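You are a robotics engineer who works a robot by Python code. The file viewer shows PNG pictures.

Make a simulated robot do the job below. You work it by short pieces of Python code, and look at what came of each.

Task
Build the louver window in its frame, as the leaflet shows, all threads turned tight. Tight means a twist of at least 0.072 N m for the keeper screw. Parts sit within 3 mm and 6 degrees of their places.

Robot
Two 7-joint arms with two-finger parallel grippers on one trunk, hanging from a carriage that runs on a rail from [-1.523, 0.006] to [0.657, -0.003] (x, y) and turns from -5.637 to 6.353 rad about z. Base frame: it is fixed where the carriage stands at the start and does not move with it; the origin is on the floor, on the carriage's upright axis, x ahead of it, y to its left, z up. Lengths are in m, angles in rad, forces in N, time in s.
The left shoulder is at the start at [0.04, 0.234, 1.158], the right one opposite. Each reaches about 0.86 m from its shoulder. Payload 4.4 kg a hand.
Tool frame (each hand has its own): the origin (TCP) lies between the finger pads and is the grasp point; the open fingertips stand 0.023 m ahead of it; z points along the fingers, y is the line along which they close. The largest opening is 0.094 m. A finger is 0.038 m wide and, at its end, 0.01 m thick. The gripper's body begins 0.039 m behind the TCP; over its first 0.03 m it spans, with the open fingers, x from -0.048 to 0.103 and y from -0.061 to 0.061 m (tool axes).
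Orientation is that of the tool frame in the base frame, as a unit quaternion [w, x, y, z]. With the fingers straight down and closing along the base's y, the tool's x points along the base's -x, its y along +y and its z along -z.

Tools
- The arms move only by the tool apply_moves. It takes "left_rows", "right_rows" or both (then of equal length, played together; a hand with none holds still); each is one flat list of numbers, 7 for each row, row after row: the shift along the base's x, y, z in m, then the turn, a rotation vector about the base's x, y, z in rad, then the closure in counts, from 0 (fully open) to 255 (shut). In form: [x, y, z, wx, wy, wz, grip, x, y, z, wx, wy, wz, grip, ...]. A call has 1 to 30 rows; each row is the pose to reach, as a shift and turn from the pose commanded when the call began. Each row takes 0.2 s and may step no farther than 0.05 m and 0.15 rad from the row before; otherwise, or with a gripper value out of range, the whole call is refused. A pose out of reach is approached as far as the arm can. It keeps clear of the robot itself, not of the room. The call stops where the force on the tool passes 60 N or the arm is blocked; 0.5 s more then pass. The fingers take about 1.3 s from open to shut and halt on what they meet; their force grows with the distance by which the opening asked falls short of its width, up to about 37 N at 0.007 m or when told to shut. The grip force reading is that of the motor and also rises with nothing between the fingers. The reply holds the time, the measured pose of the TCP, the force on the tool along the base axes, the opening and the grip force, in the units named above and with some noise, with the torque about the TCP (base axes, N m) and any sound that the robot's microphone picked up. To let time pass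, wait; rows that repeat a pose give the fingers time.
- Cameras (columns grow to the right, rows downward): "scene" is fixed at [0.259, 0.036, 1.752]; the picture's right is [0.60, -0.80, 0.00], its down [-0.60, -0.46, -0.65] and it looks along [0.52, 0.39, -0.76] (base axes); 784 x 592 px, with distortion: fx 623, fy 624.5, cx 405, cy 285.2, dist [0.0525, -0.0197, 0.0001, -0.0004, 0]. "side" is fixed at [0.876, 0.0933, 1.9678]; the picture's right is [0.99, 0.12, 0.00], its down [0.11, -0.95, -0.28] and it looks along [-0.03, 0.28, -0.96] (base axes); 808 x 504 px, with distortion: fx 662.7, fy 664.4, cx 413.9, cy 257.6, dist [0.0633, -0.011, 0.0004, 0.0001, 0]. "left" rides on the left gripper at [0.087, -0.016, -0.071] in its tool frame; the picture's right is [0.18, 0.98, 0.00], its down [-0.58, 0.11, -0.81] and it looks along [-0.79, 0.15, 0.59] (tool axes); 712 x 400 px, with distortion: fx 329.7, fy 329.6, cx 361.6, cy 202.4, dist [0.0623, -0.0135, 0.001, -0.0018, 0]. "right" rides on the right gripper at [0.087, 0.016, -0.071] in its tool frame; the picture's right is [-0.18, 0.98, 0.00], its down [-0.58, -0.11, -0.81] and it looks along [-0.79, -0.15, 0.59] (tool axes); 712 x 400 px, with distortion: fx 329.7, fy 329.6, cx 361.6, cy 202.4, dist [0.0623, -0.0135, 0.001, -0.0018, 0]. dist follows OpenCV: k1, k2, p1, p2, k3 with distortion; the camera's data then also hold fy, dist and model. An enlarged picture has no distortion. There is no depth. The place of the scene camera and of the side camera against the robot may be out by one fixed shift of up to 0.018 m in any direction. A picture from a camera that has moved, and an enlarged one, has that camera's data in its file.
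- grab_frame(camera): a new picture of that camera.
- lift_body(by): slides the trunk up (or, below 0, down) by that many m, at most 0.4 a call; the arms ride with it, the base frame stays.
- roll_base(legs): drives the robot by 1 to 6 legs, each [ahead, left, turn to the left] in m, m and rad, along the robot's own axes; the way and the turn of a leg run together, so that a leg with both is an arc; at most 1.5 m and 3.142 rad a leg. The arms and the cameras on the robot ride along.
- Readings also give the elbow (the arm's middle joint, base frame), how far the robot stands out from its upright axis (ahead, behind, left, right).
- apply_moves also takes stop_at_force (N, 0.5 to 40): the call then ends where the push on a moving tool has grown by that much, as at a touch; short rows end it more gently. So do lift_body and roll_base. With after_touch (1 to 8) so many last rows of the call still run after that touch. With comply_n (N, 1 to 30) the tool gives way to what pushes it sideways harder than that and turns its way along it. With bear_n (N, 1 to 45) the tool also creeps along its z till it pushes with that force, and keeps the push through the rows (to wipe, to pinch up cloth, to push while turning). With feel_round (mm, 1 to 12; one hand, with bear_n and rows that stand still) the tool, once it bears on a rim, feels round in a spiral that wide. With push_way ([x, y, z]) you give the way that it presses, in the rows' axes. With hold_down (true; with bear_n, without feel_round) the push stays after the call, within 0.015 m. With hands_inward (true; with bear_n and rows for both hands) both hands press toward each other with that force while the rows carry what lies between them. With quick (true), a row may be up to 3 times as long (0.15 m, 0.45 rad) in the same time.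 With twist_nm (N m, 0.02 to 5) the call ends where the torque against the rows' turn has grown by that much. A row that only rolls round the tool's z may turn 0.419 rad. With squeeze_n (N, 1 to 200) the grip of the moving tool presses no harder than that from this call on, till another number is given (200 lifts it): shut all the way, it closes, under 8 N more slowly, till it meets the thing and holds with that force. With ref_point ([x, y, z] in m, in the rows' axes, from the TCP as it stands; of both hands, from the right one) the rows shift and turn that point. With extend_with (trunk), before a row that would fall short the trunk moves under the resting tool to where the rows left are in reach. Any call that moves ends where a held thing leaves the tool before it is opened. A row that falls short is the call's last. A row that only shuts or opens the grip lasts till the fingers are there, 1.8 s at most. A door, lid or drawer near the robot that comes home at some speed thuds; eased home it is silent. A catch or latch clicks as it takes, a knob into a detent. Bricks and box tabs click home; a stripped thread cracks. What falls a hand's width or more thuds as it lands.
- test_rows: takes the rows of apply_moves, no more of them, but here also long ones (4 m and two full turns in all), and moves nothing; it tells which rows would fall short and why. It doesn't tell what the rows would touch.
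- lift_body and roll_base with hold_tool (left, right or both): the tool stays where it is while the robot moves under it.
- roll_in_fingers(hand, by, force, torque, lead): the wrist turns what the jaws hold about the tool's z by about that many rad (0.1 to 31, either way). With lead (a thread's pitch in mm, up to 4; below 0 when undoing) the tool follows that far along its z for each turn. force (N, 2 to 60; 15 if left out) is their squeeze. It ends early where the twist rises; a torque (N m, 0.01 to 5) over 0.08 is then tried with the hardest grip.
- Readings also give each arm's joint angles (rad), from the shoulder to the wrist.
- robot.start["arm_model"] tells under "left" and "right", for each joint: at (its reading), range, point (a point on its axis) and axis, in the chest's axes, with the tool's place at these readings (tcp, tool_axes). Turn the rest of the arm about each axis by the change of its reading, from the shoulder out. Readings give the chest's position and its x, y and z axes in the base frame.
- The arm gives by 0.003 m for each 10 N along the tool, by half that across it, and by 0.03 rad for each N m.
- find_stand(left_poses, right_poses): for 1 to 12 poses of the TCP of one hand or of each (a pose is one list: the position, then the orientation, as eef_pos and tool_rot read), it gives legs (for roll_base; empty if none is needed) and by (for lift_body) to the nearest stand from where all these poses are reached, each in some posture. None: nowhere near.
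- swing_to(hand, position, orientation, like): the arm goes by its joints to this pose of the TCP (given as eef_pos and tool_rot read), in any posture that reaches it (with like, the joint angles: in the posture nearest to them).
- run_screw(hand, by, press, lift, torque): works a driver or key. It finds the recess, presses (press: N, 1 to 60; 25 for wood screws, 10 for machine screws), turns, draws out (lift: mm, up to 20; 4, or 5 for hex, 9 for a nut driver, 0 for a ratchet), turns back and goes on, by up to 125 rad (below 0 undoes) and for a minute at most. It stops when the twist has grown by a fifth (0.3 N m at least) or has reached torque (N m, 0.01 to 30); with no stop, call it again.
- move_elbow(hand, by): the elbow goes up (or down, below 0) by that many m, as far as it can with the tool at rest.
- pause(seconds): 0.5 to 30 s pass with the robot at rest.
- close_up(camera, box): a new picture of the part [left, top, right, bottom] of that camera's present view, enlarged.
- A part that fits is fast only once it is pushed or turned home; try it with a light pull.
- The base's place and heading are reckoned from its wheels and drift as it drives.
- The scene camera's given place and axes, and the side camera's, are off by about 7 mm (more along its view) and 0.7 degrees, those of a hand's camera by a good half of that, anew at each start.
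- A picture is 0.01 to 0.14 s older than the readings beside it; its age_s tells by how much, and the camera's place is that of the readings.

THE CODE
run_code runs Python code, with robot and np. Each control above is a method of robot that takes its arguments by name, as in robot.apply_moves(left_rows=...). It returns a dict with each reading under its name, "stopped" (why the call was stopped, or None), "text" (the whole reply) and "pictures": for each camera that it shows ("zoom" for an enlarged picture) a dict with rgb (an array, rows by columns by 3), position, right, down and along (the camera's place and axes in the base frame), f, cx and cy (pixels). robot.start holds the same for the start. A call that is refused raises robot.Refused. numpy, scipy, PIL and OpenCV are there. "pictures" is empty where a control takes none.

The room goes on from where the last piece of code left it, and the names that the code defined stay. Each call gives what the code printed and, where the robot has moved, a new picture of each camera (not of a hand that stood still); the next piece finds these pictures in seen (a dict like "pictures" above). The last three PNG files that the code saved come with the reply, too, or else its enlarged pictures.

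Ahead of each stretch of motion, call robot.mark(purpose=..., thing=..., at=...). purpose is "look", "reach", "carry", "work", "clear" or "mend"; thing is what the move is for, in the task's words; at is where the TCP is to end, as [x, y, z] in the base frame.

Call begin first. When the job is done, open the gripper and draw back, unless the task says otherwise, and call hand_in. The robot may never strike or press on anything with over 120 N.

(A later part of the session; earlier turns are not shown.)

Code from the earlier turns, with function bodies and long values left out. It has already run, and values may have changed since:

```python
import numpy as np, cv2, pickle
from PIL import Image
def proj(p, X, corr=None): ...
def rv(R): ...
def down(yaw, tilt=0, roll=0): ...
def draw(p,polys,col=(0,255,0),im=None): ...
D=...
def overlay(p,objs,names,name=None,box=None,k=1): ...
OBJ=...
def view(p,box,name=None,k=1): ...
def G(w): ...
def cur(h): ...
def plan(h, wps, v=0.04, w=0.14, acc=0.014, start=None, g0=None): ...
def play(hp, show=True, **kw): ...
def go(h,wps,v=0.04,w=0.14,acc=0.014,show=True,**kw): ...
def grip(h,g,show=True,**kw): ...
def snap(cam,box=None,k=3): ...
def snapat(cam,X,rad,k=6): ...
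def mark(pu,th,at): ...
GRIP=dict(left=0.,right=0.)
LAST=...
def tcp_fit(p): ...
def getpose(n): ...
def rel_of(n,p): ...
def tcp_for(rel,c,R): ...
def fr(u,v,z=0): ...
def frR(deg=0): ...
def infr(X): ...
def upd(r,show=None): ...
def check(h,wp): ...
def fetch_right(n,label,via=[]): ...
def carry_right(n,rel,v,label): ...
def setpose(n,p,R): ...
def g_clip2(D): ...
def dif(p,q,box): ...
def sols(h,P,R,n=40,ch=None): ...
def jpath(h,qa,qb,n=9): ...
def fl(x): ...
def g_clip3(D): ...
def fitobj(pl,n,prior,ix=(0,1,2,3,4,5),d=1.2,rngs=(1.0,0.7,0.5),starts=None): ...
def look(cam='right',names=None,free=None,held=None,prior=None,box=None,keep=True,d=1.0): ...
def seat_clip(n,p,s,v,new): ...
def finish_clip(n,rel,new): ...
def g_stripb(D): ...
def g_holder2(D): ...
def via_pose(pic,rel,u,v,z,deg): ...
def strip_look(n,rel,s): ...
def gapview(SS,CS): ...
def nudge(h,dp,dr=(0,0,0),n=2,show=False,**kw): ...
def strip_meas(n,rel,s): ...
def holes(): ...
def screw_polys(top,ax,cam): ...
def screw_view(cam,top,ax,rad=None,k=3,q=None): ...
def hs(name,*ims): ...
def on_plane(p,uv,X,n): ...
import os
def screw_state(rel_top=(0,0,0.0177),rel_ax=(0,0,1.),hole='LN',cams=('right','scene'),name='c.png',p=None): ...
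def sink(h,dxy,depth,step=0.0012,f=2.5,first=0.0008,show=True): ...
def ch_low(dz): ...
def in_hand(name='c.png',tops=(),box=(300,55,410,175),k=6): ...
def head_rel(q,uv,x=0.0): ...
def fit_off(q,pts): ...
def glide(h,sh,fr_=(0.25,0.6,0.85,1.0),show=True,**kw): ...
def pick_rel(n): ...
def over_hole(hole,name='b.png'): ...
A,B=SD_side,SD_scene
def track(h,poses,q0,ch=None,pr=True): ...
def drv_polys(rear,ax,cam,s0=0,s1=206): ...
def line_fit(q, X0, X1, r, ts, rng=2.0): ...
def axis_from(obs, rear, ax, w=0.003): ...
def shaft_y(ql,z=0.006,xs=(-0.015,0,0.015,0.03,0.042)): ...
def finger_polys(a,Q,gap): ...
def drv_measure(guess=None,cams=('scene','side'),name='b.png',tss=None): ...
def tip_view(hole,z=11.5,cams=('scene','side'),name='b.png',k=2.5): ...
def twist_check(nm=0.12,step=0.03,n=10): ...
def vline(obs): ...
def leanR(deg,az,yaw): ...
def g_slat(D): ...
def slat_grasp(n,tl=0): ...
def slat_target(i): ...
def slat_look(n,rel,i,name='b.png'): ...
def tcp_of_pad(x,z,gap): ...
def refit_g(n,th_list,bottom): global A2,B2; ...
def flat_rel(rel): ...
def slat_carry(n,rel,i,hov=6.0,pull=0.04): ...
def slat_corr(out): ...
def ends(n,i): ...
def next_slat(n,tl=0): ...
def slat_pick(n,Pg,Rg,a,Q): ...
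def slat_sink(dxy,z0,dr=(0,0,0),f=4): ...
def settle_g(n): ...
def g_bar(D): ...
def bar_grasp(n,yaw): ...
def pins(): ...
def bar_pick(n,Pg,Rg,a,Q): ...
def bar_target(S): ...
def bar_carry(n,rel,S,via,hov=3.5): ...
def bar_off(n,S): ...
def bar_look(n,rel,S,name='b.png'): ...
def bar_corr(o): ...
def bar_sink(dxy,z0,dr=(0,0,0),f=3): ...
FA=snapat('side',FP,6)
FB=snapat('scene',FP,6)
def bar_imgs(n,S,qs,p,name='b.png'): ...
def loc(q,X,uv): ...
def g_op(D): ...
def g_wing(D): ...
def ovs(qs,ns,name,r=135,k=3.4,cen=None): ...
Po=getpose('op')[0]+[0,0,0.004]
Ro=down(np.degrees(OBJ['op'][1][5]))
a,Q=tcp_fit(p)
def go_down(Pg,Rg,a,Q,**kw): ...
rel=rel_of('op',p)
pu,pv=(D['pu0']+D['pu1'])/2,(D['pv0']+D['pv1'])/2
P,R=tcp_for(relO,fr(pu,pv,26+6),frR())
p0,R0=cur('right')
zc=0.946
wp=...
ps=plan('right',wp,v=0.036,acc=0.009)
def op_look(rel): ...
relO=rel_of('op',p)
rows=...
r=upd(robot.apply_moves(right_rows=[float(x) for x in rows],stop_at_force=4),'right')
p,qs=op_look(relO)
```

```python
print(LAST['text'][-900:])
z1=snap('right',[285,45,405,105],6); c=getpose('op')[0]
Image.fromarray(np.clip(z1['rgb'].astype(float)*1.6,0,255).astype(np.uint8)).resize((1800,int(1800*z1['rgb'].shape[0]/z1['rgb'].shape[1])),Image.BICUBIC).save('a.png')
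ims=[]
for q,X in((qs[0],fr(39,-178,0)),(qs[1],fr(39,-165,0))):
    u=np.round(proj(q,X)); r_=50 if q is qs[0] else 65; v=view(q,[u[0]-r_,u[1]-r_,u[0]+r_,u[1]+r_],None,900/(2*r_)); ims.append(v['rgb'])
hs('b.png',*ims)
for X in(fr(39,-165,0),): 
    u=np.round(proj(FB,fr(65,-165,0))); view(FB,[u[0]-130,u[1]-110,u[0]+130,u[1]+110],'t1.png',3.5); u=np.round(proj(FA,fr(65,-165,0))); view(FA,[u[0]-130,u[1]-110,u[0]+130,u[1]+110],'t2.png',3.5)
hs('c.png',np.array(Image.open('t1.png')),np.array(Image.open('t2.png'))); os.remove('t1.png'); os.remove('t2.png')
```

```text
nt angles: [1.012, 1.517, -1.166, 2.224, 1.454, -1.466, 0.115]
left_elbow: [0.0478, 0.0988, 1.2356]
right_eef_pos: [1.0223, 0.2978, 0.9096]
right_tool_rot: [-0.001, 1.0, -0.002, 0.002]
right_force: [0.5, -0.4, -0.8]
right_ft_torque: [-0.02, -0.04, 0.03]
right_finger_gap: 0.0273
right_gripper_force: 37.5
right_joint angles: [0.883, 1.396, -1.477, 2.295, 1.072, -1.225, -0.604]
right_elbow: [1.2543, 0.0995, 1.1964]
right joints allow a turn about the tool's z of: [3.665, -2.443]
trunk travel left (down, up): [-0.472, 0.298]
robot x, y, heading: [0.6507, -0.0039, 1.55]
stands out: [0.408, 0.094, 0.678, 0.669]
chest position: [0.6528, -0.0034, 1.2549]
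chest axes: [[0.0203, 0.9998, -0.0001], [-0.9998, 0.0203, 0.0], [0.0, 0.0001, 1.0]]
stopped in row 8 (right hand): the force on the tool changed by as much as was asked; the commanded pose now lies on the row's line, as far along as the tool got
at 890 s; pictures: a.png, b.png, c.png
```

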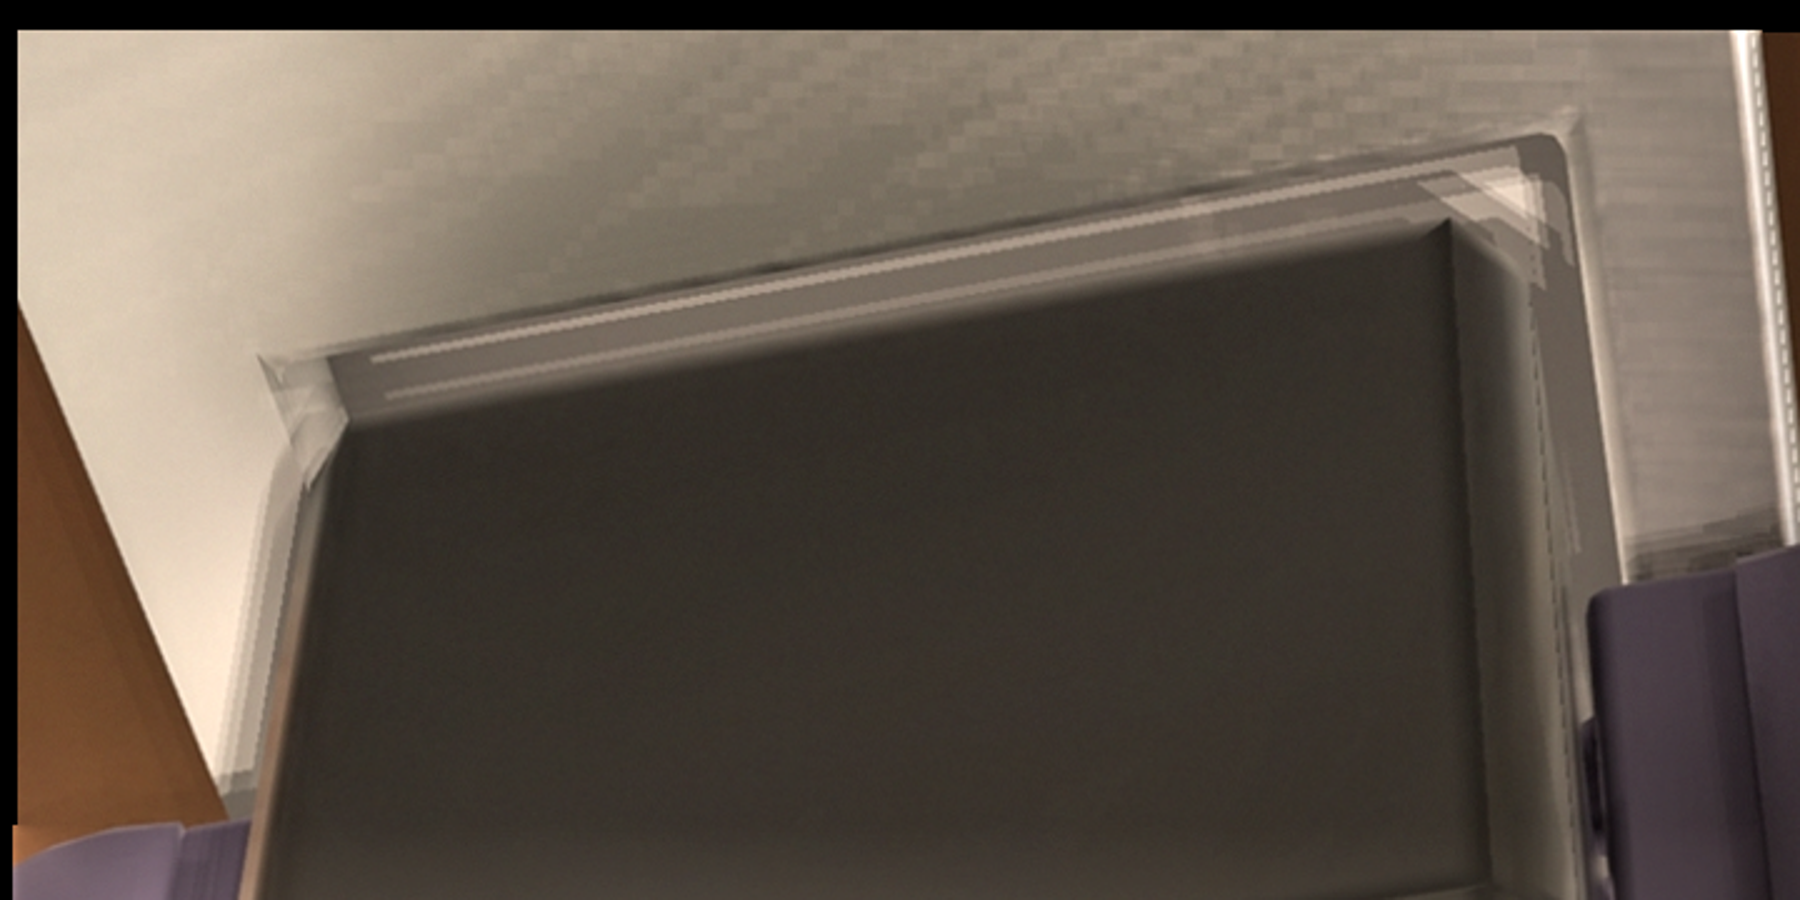

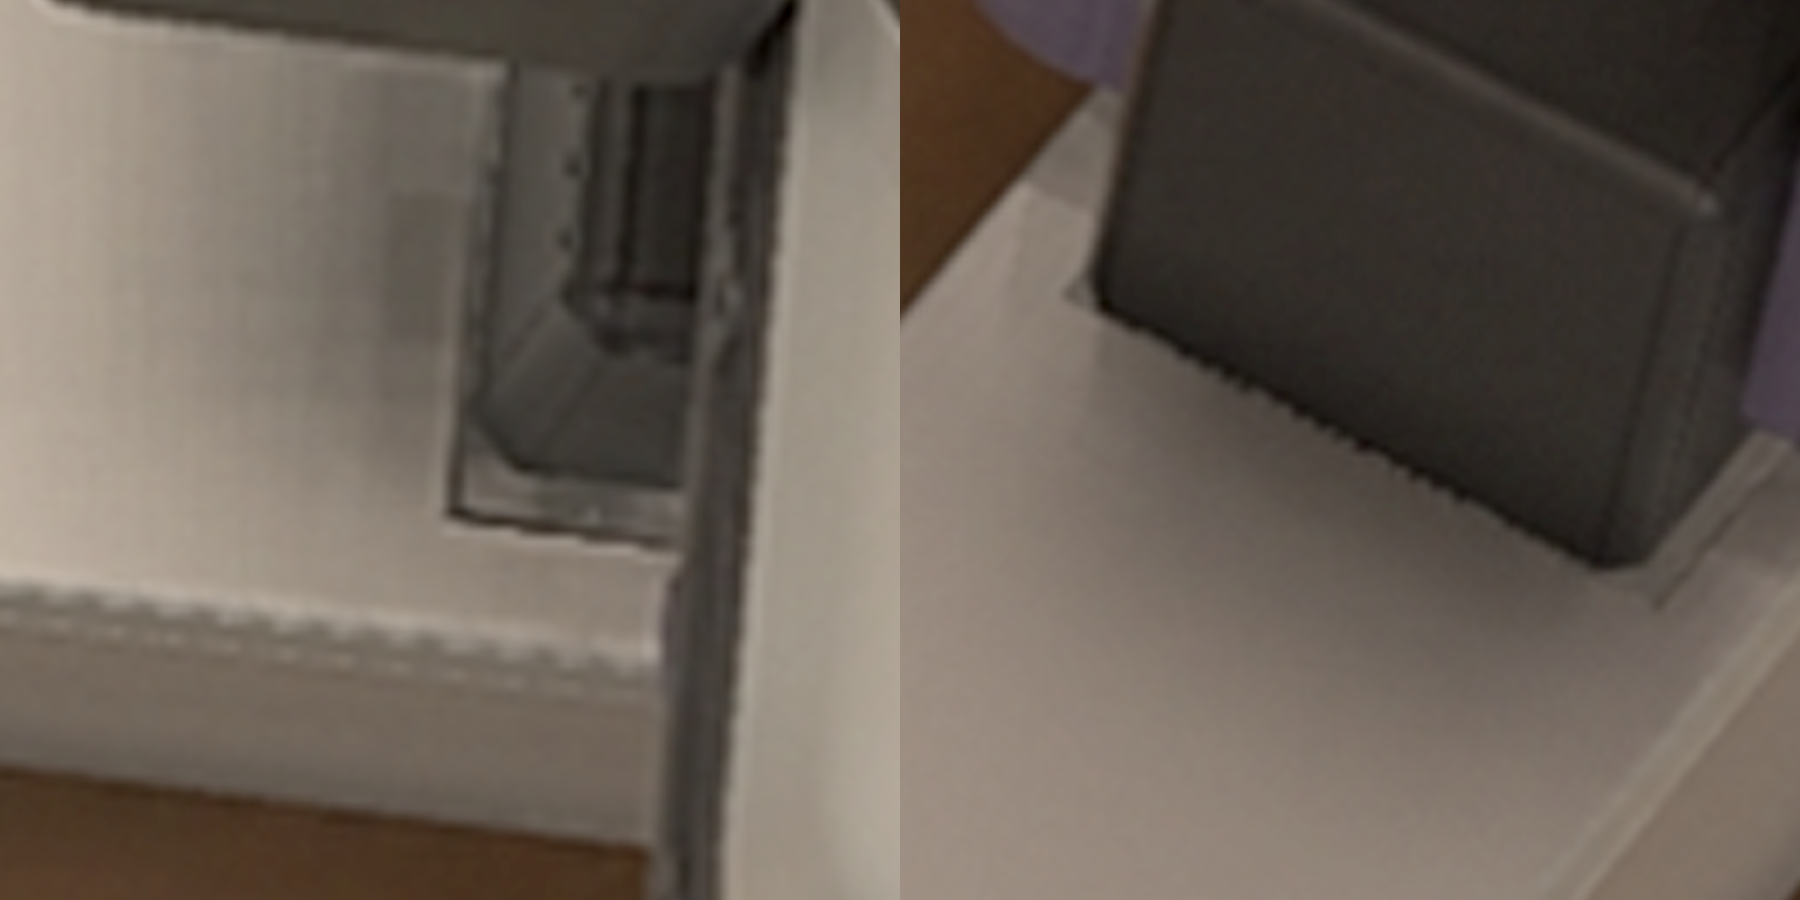

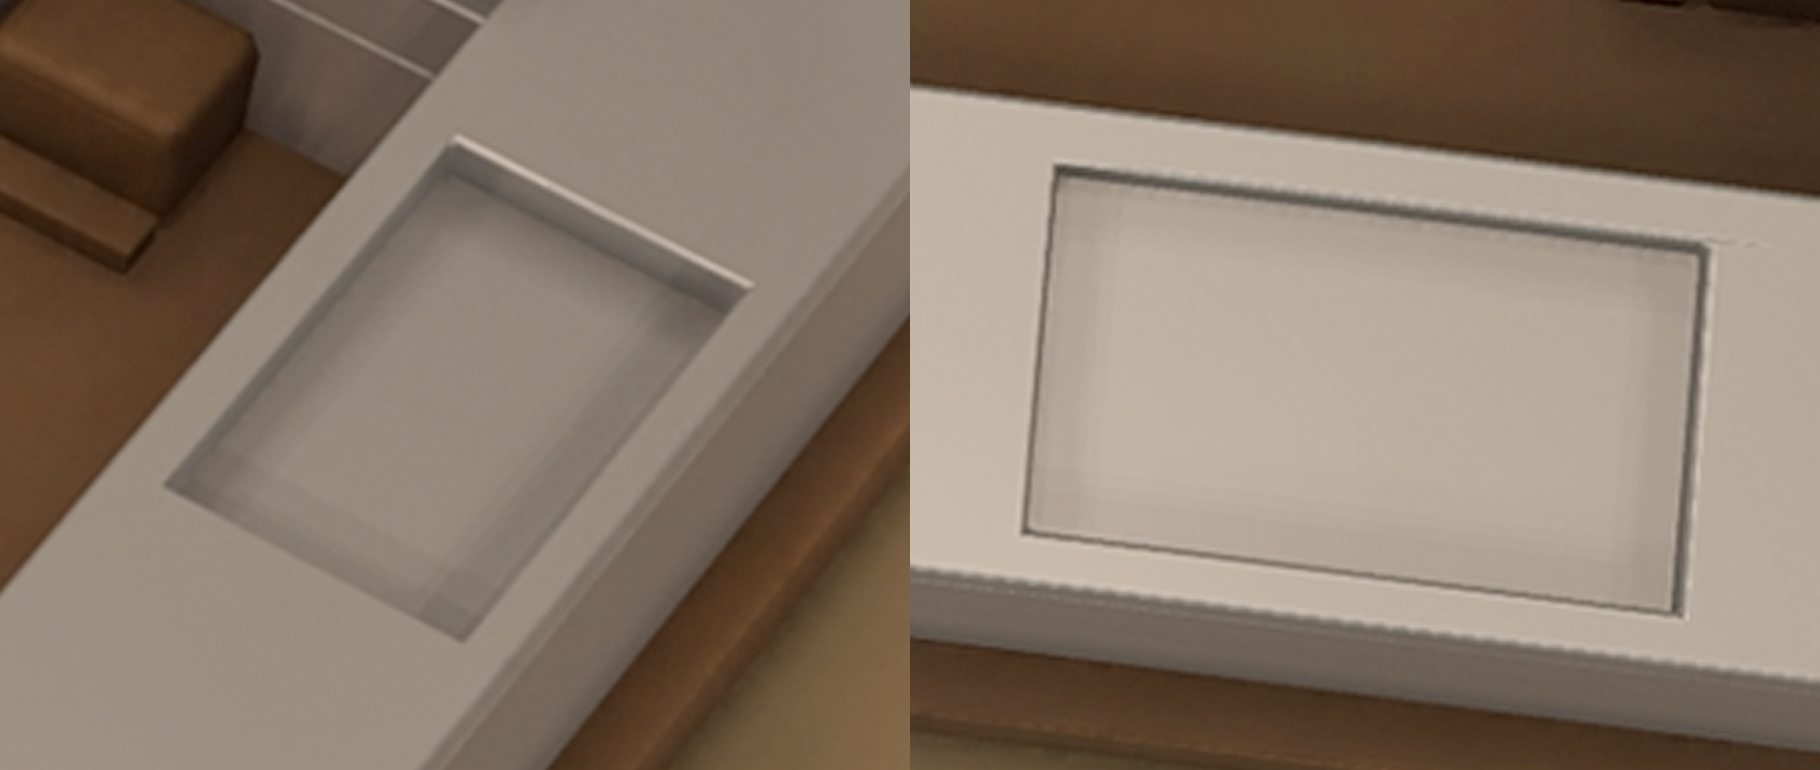

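```python
rows=[]
for zz in(0.0,0.0008,0.0018,0.003,0.0042,0.0054): rows+=[0.0004,-0.0006,-zz,0.001,0.002,0.003,255]
r=upd(robot.apply_moves(right_rows=[float(x) for x in rows],stop_at_force=5),'right')
p,qs=op_look(relO)
```

```text
R t 891.6 p [1.023  0.2968 0.9072] yaw 0.23 z [-0.002  0.002 -1.   ] F [1.3, 1.6, 2.5] M [-0.02, 0.1, 0.01] gap 0.0273 gf 36.3 q [ 0.87  1.4  -1.48  2.29  1.07 -1.22 -0.61] el [1.25 0.1  1.2 ]
  stopped: None {'heard': 'snap'}
score 37 21 [42.8, 42.8, 42.8] tcp err mm [ 0.6 -1.1 -1.1] [-0.1 -0.3 -1.5]
by hand: bottom centre minus pocket [ 0.69 -0.24 -4.35] rot [-3.6 -3.3  3.5]
at 892 s; pictures: scene, right, side, b.png, c.png
```

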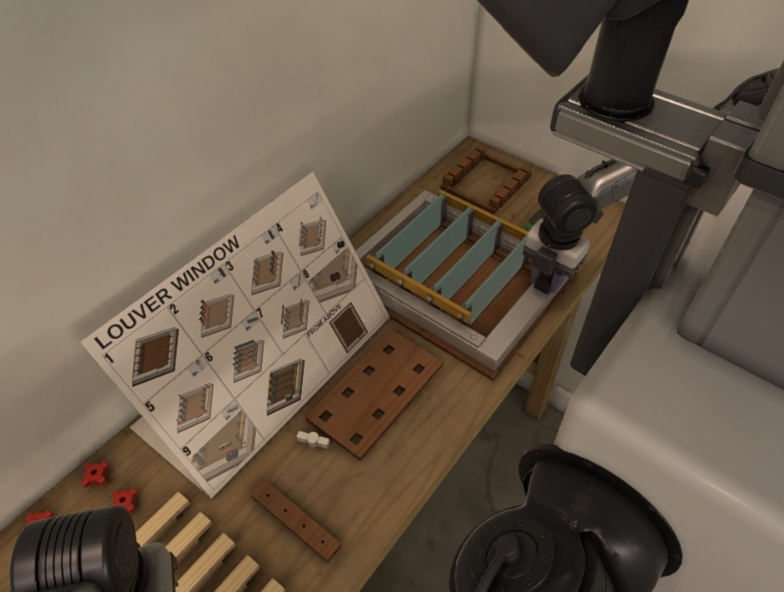

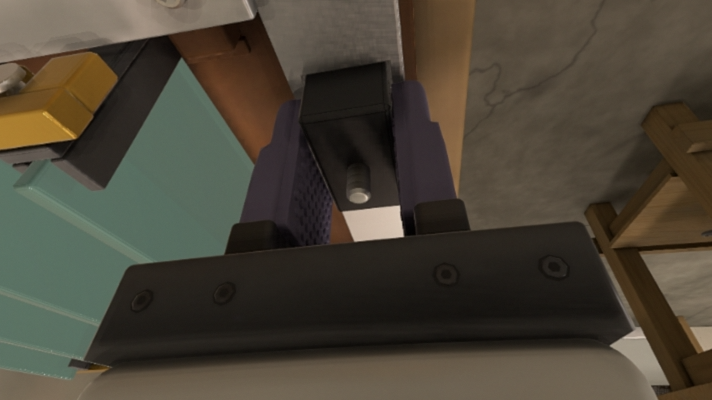

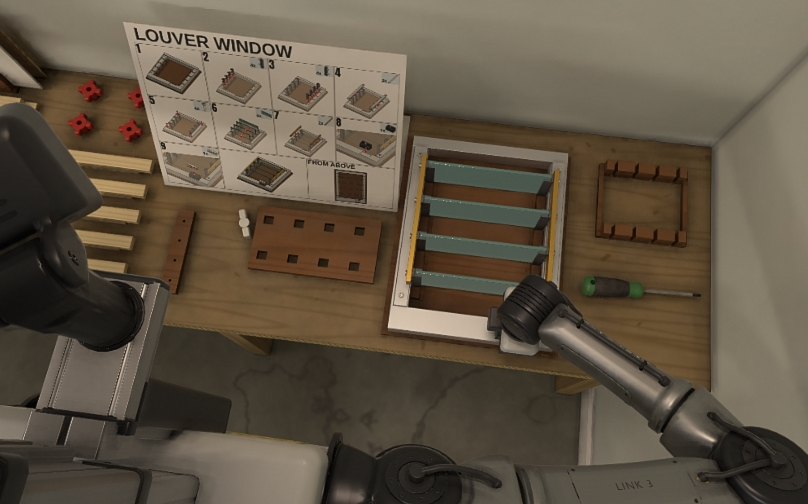

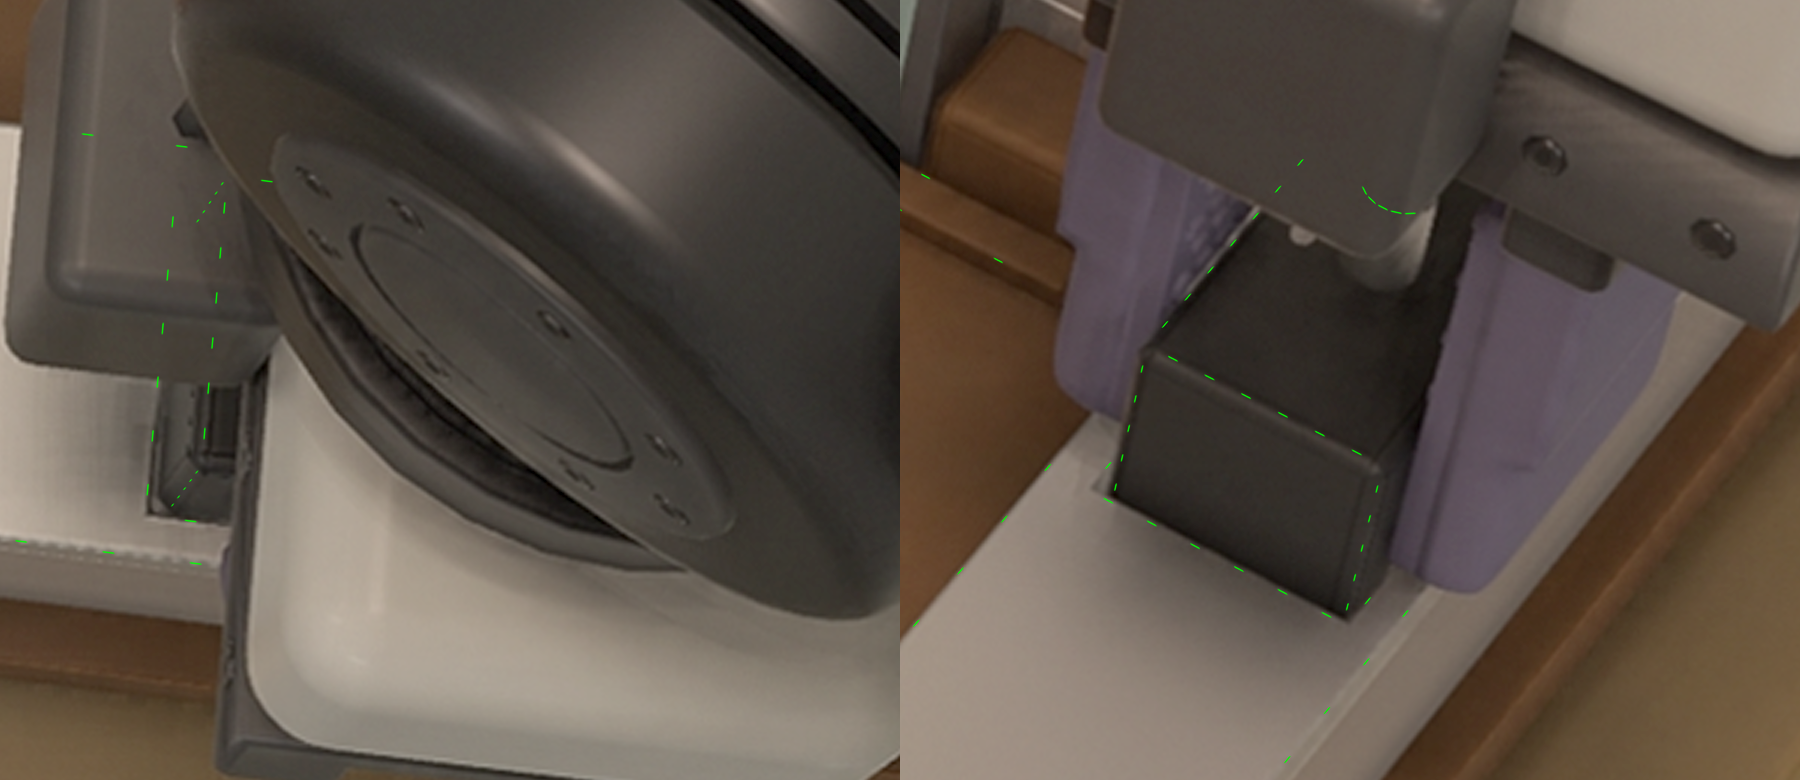

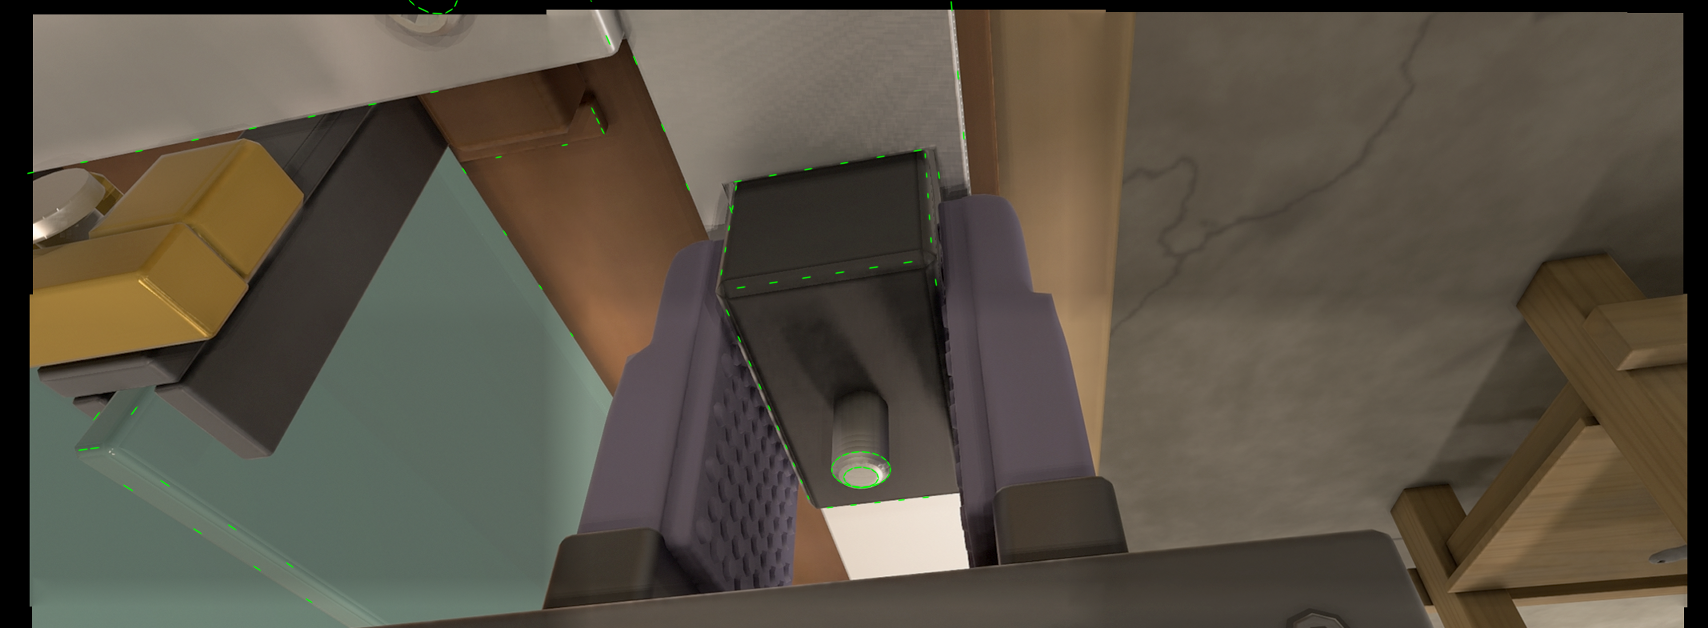

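```python
mark('work','operator block',cur('right')[0]+[0,0,0.001])
r=upd(robot.apply_moves(right_rows=[0,0,0.001,0,0,0,255., 0,0,0.002,0,0,0,255., 0,0,0.002,0,0,0,255., 0,0,0.002,0,0,0,255.]),'right')
p,qs=op_look(relO)
```

```text
R t 892.5 p [1.023  0.2968 0.9072] yaw 0.23 z [-0.002  0.002 -1.   ] F [2.1, 1.1, 0.4] M [-0.04, 0.19, -0.01] gap 0.0273 gf 37.0 q [ 0.87  1.4  -1.48  2.29  1.07 -1.22 -0.61] el [1.25 0.1  1.2 ]
  stopped: None {'right_mean force': [2.37, 1.46, -0.57]}
score 35 21 [43.4, 43.4, 42.9] tcp err mm [ 0.6 -1.1 -1.1] [-0.1 -0.3 -1.5]
by hand: bottom centre minus pocket [ 0.71 -0.26 -4.3 ] rot [-3.6 -2.8  3.9]
at 893 s; pictures: scene, side, b.png, c.png
```

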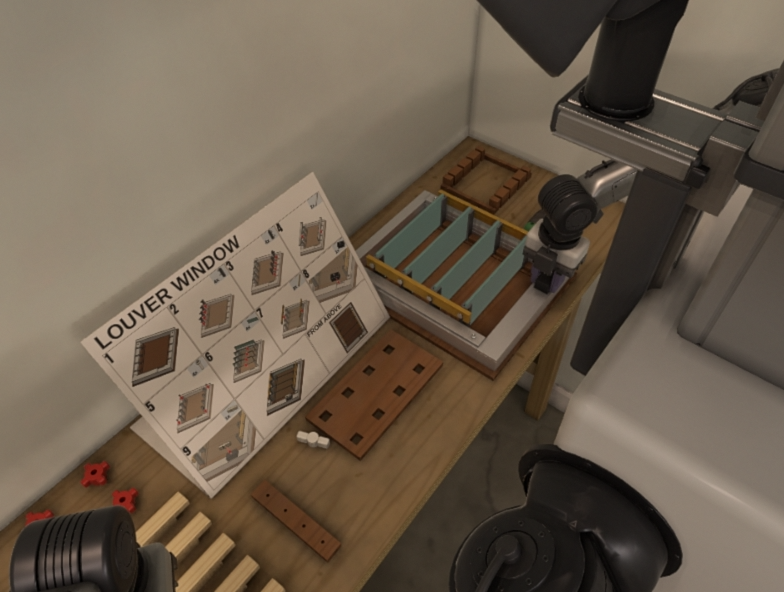

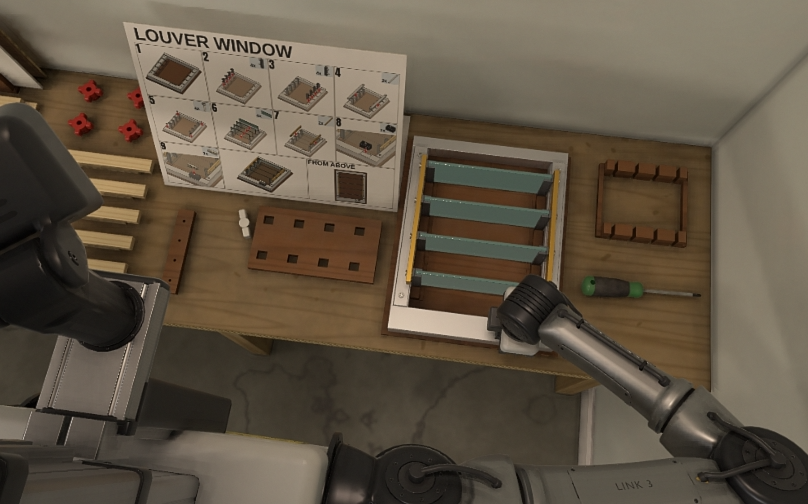

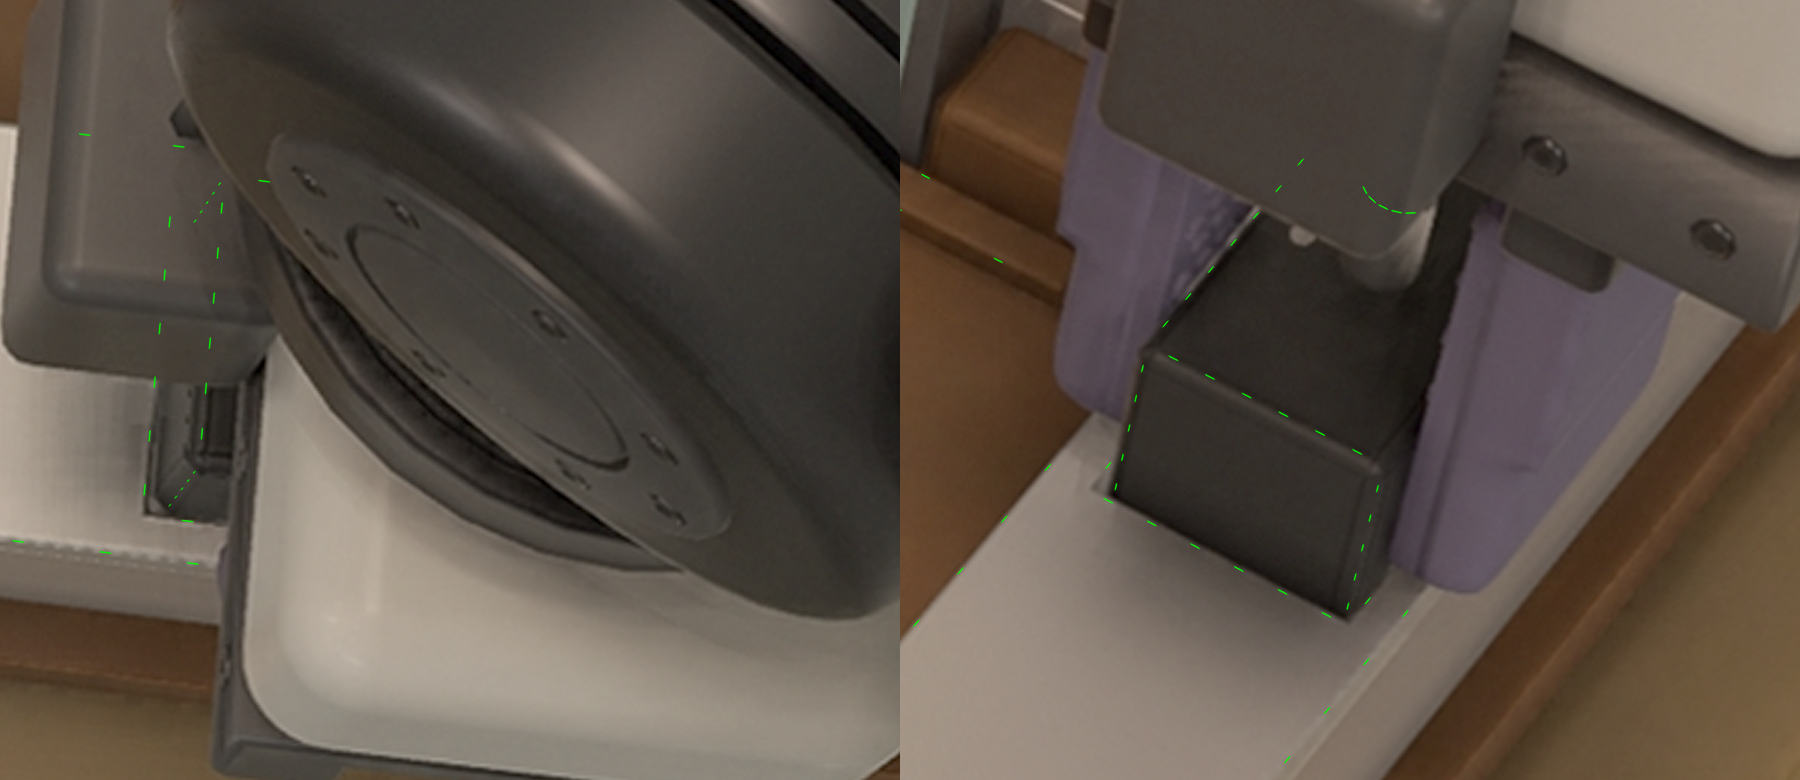

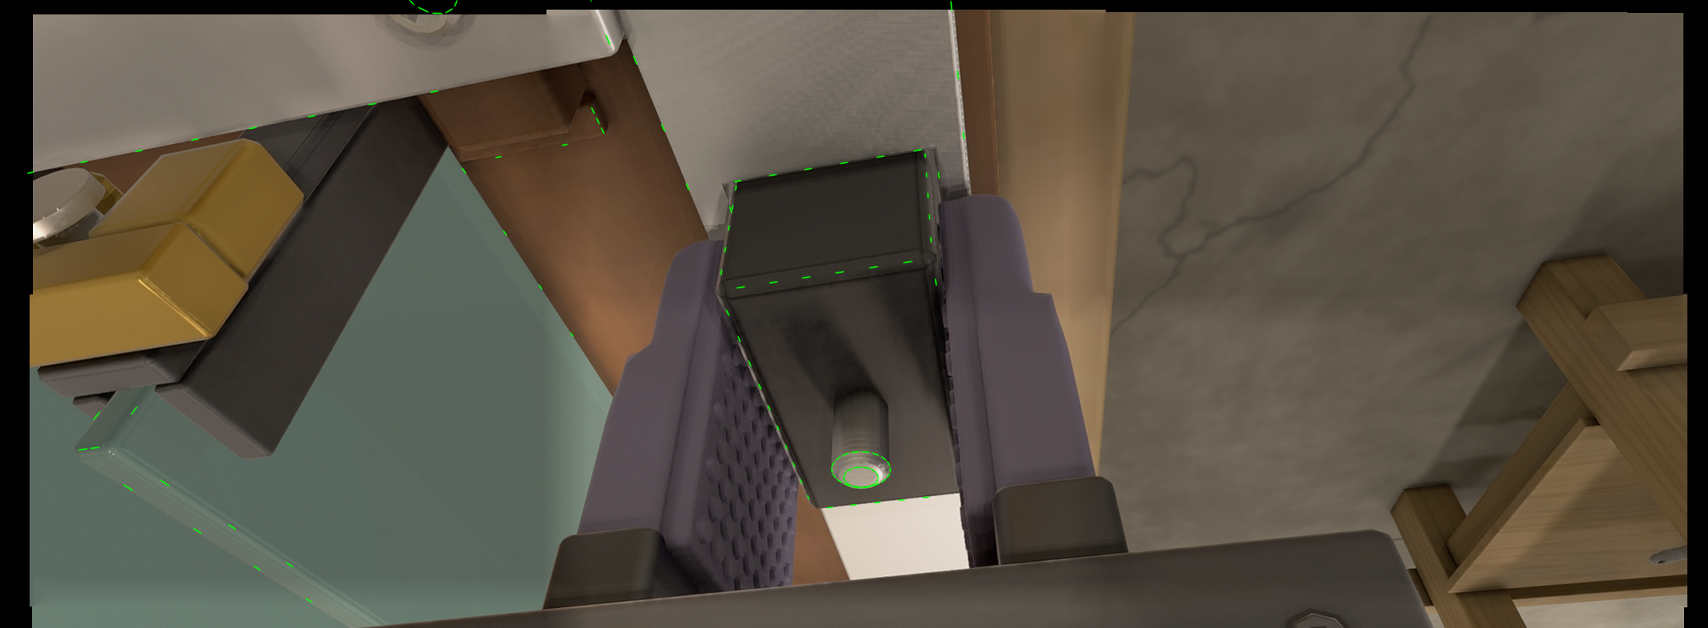

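```python
r=upd(robot.apply_moves(right_rows=[0,0,0.0015,0,0,0,255., 0,0,0.0015,0,0,0,255., 0,0,0.0015,0,0,0,255.]),'right')
p=look('right',held=('op',relO),free={'op':(0,1,2,3,4,5)},prior=[0.001,0.001,0.001,0.006,0.006,0.006],d=0.6); c,R=getpose('op'); print((infr(c+R@[0,0,-0.026])-[pu,pv,0]).round(2))
```

```text
R t 893.2 p [1.023  0.2968 0.9072] yaw 0.23 z [-0.002  0.002 -1.   ] F [2.3, 2.9, -5.9] M [0.06, 0.13, -0.04] gap 0.0273 gf 36.6 q [ 0.87  1.4  -1.48  2.29  1.07 -1.22 -0.61] el [1.25 0.1  1.2 ]
  stopped: None {'right_mean force': [2.81, 2.92, -6.29]}
score 37 21 [43.6, 43.6, 43.6] tcp err mm [ 0.6 -1.1 -1.1] [-0.2 -0.4 -1.4]
[ 0.66 -0.23 -4.37]
at 893 s; pictures: scene, side, 2541_zoom.png, 2542_zoom.png, 2543_zoom.png
```

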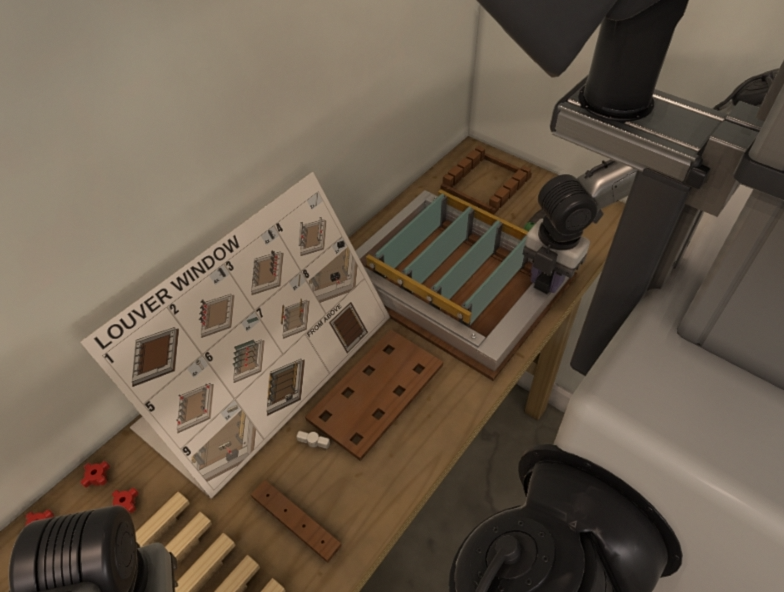

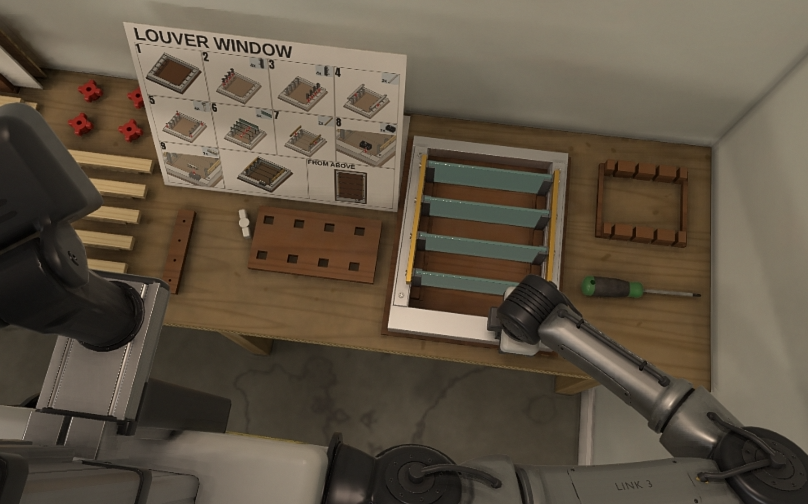

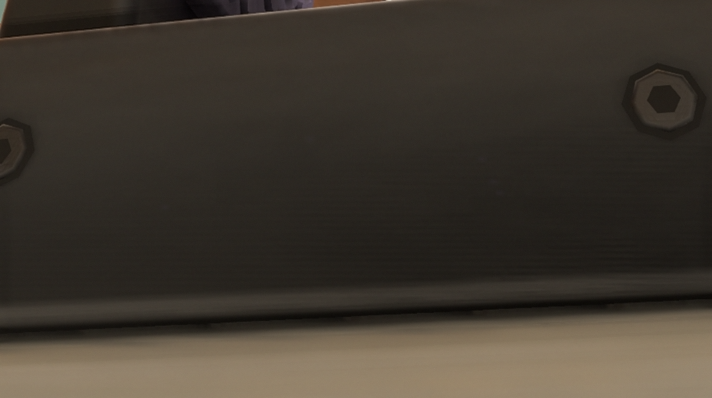

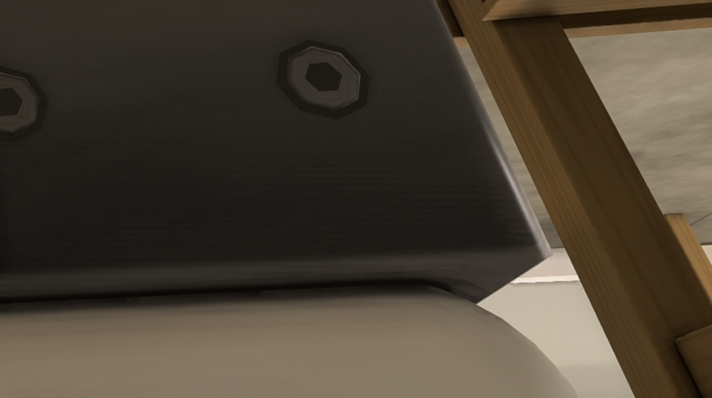

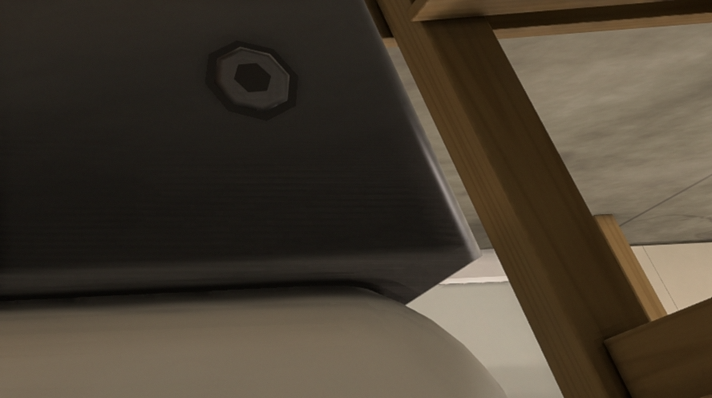

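```python
ims=[]
for n in('R2','R3','R4'):
    c,R=getpose(n); u=np.round(proj(B,c+R@np.array([-7,0,-70])*1e-3)); v=view(B,[u[0]-45,u[1]-55,u[0]+45,u[1]+45],None,7)
    im=draw(v,[np.array([c+R@np.array([-7.6,s*9,z])*1e-3 for s in(-1,1)]) for z in(-70,-74.7)])
    im=im if isinstance(im,np.ndarray) else im['rgb']
    ims.append(np.vstack([np.clip(v['rgb']*1.8,0,255).astype(np.uint8),np.clip(im*1.8,0,255).astype(np.uint8)]))
hs('a.png',*ims)
```

```text
at 893 s; pictures: a.png
```

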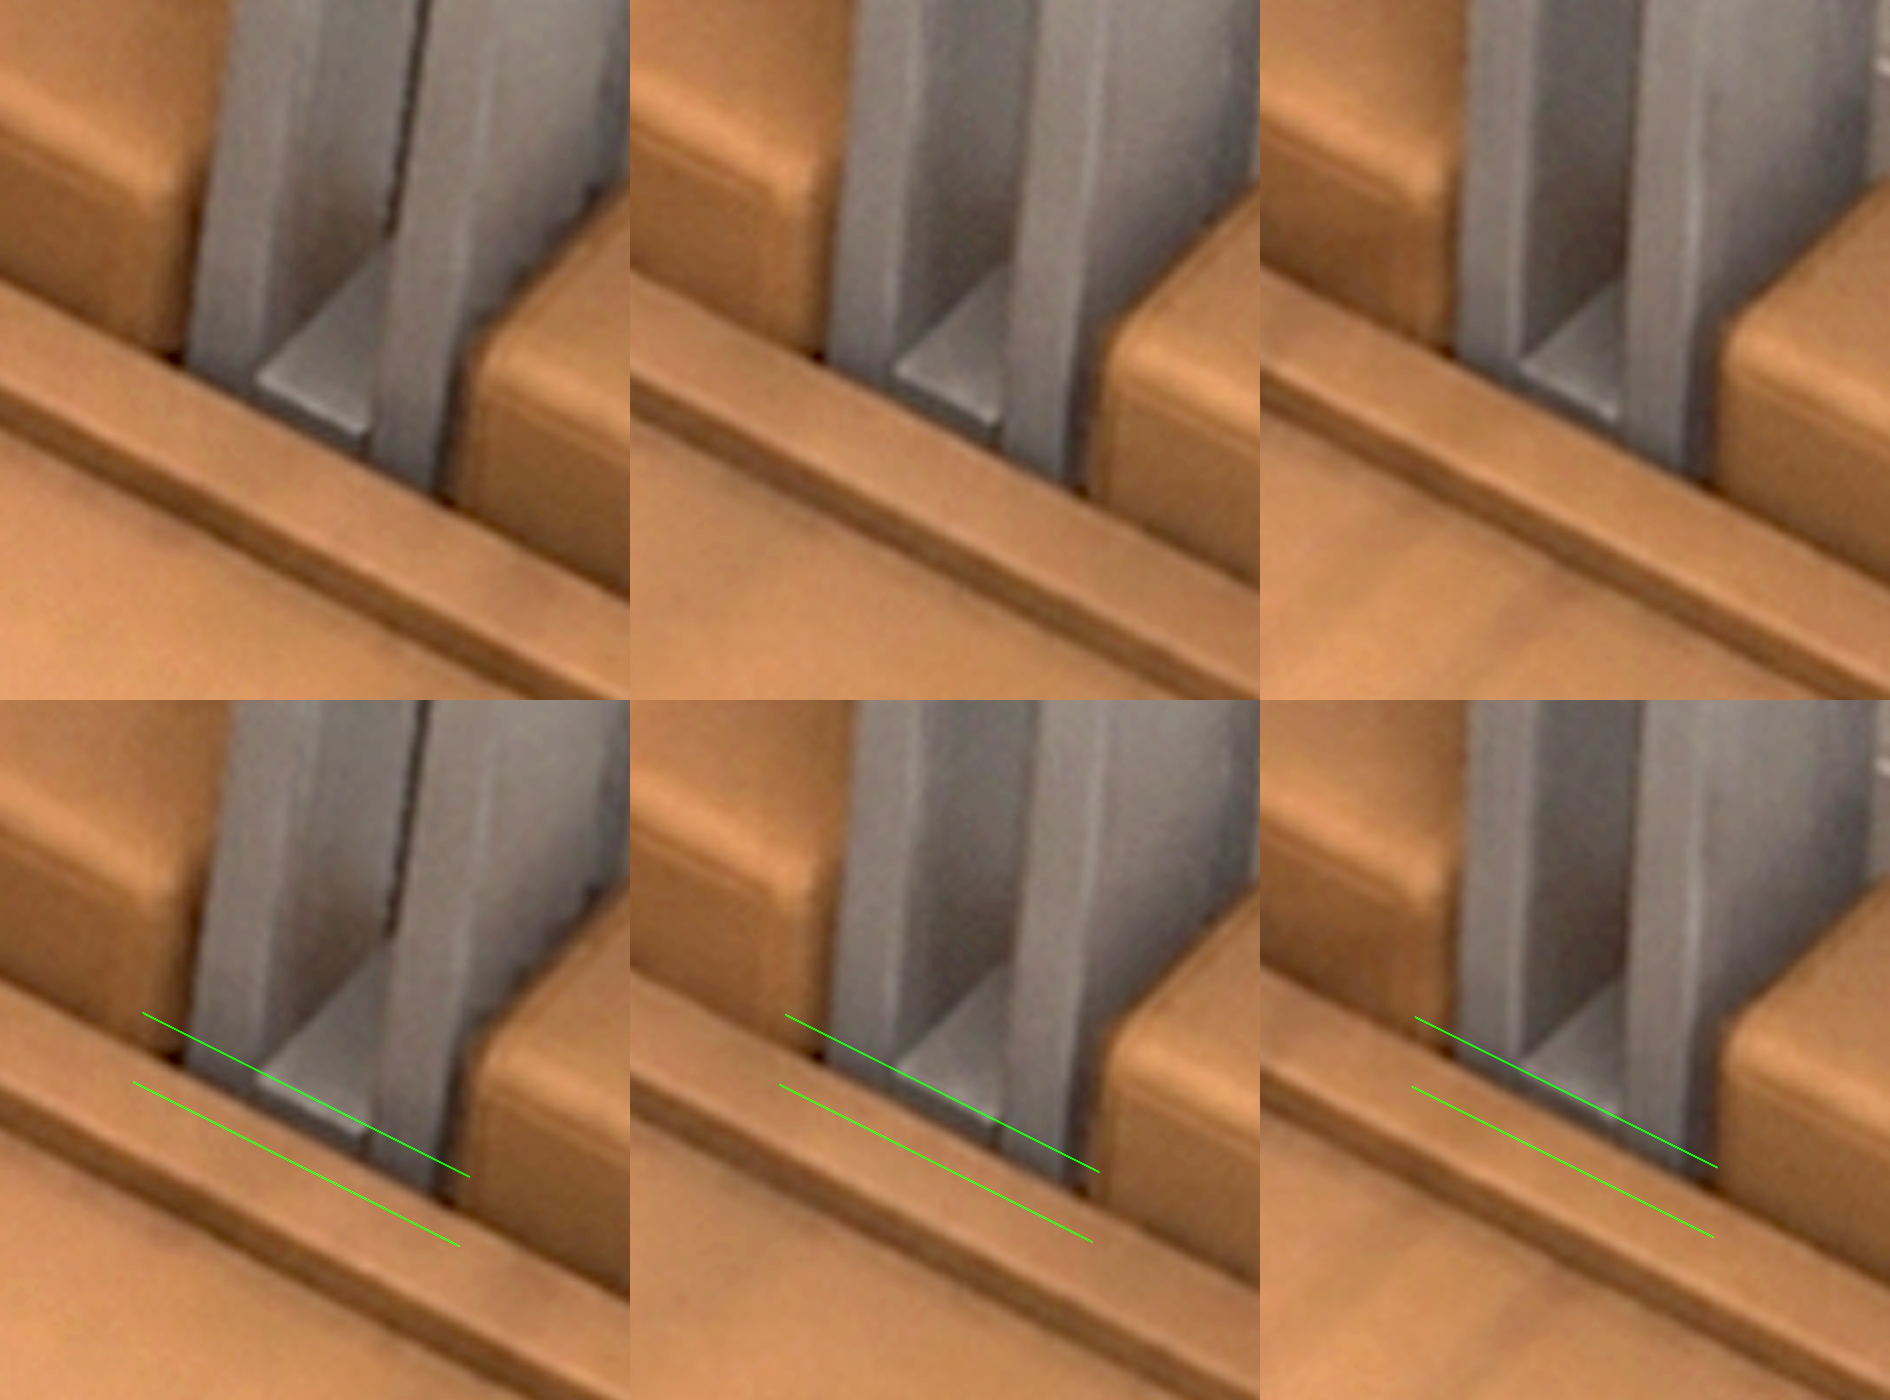

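```python
c,Rw=getpose('wg'); Pw=c+Rw@[-0.0275,0,0.010]; Rg=down(np.degrees(OBJ['wg'][1][5])); print(Pw)
p0,R0=cur('right'); Hh=Pw+[0,0,0.03]
wp=[(np.r_[p0[:2],0.962],None,None,0.016,0.02),(np.array([0.82,0.31,0.965]),down(-8),G(0.03),0.05),(np.r_[Hh[:2]+[0.035,-0.022],0.935],Rg,G(0.02),0.03),(Hh+[0,-0.001,0.012],Rg,G(0.02),0.008),(Hh,Rg,G(0.02),0,0.010)]
ps=plan('right',wp); print(np.array([np.r_[a,g] for a,b,g in ps]).round(3))
check('right',wp)
mark('clear','operator block',wp[0][0]); grip('right',G(0.04),show=False)
mark('reach','wing handle',Pw); go('right',wp)
p=look('right'); a,Q=tcp_fit(p); print('to go',((Pw-a)*1e3).round(1),(rv(Rg@Q.T)*1e3).round(1))
overlay(p,OBJ,p['names'],'c.png',None,0.8)
```

```text
[0.5332 0.4626 0.8654]
[[  1.023   0.297   0.917 255.   ]
 [  1.023   0.297   0.936 255.   ]
 [  1.021   0.297   0.955 255.   ]
 [  0.999   0.298   0.962 245.255]
 [  0.963   0.301   0.963 231.043]
 [  0.925   0.303   0.963 215.613]
 [  0.886   0.306   0.964 200.183]
 [  0.847   0.309   0.964 184.347]
 [  0.809   0.319   0.963 175.008]
 [  0.777   0.332   0.96  178.392]
 [  0.744   0.349   0.956 181.911]
 [  0.712   0.366   0.952 185.43 ]
 [  0.68    0.383   0.948 188.814]
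 [  0.648   0.399   0.944 192.333]
 [  0.616   0.416   0.941 195.717]
 [  0.584   0.433   0.936 199.236]
 [  0.556   0.448   0.925 200.86 ]
 [  0.539   0.458   0.912 200.86 ]
 [  0.533   0.462   0.903 200.86 ]
 [  0.533   0.463   0.895 200.86 ]]
R t 898.8 p [0.5323 0.4604 0.8945] yaw -68.81 z [ 0.001 -0.003 -1.   ] F [-0.7, 0.8, -0.1] M [-0.01, 0.01, -0.02] gap 0.0205 gf 0.0 q [ 0.99 -0.07 -1.38  1.33  0.96 -1.63  0.93] el [0.84 0.35 1.06]
score 44 37 [] tcp err mm [0.7 0.5 1.1] [-0.4 -1.8 -1.5]
to go [  0.2   1.7 -30.2] [3.2 2.3 5.3]
at 899 s; pictures: scene, right, side, c.png
```

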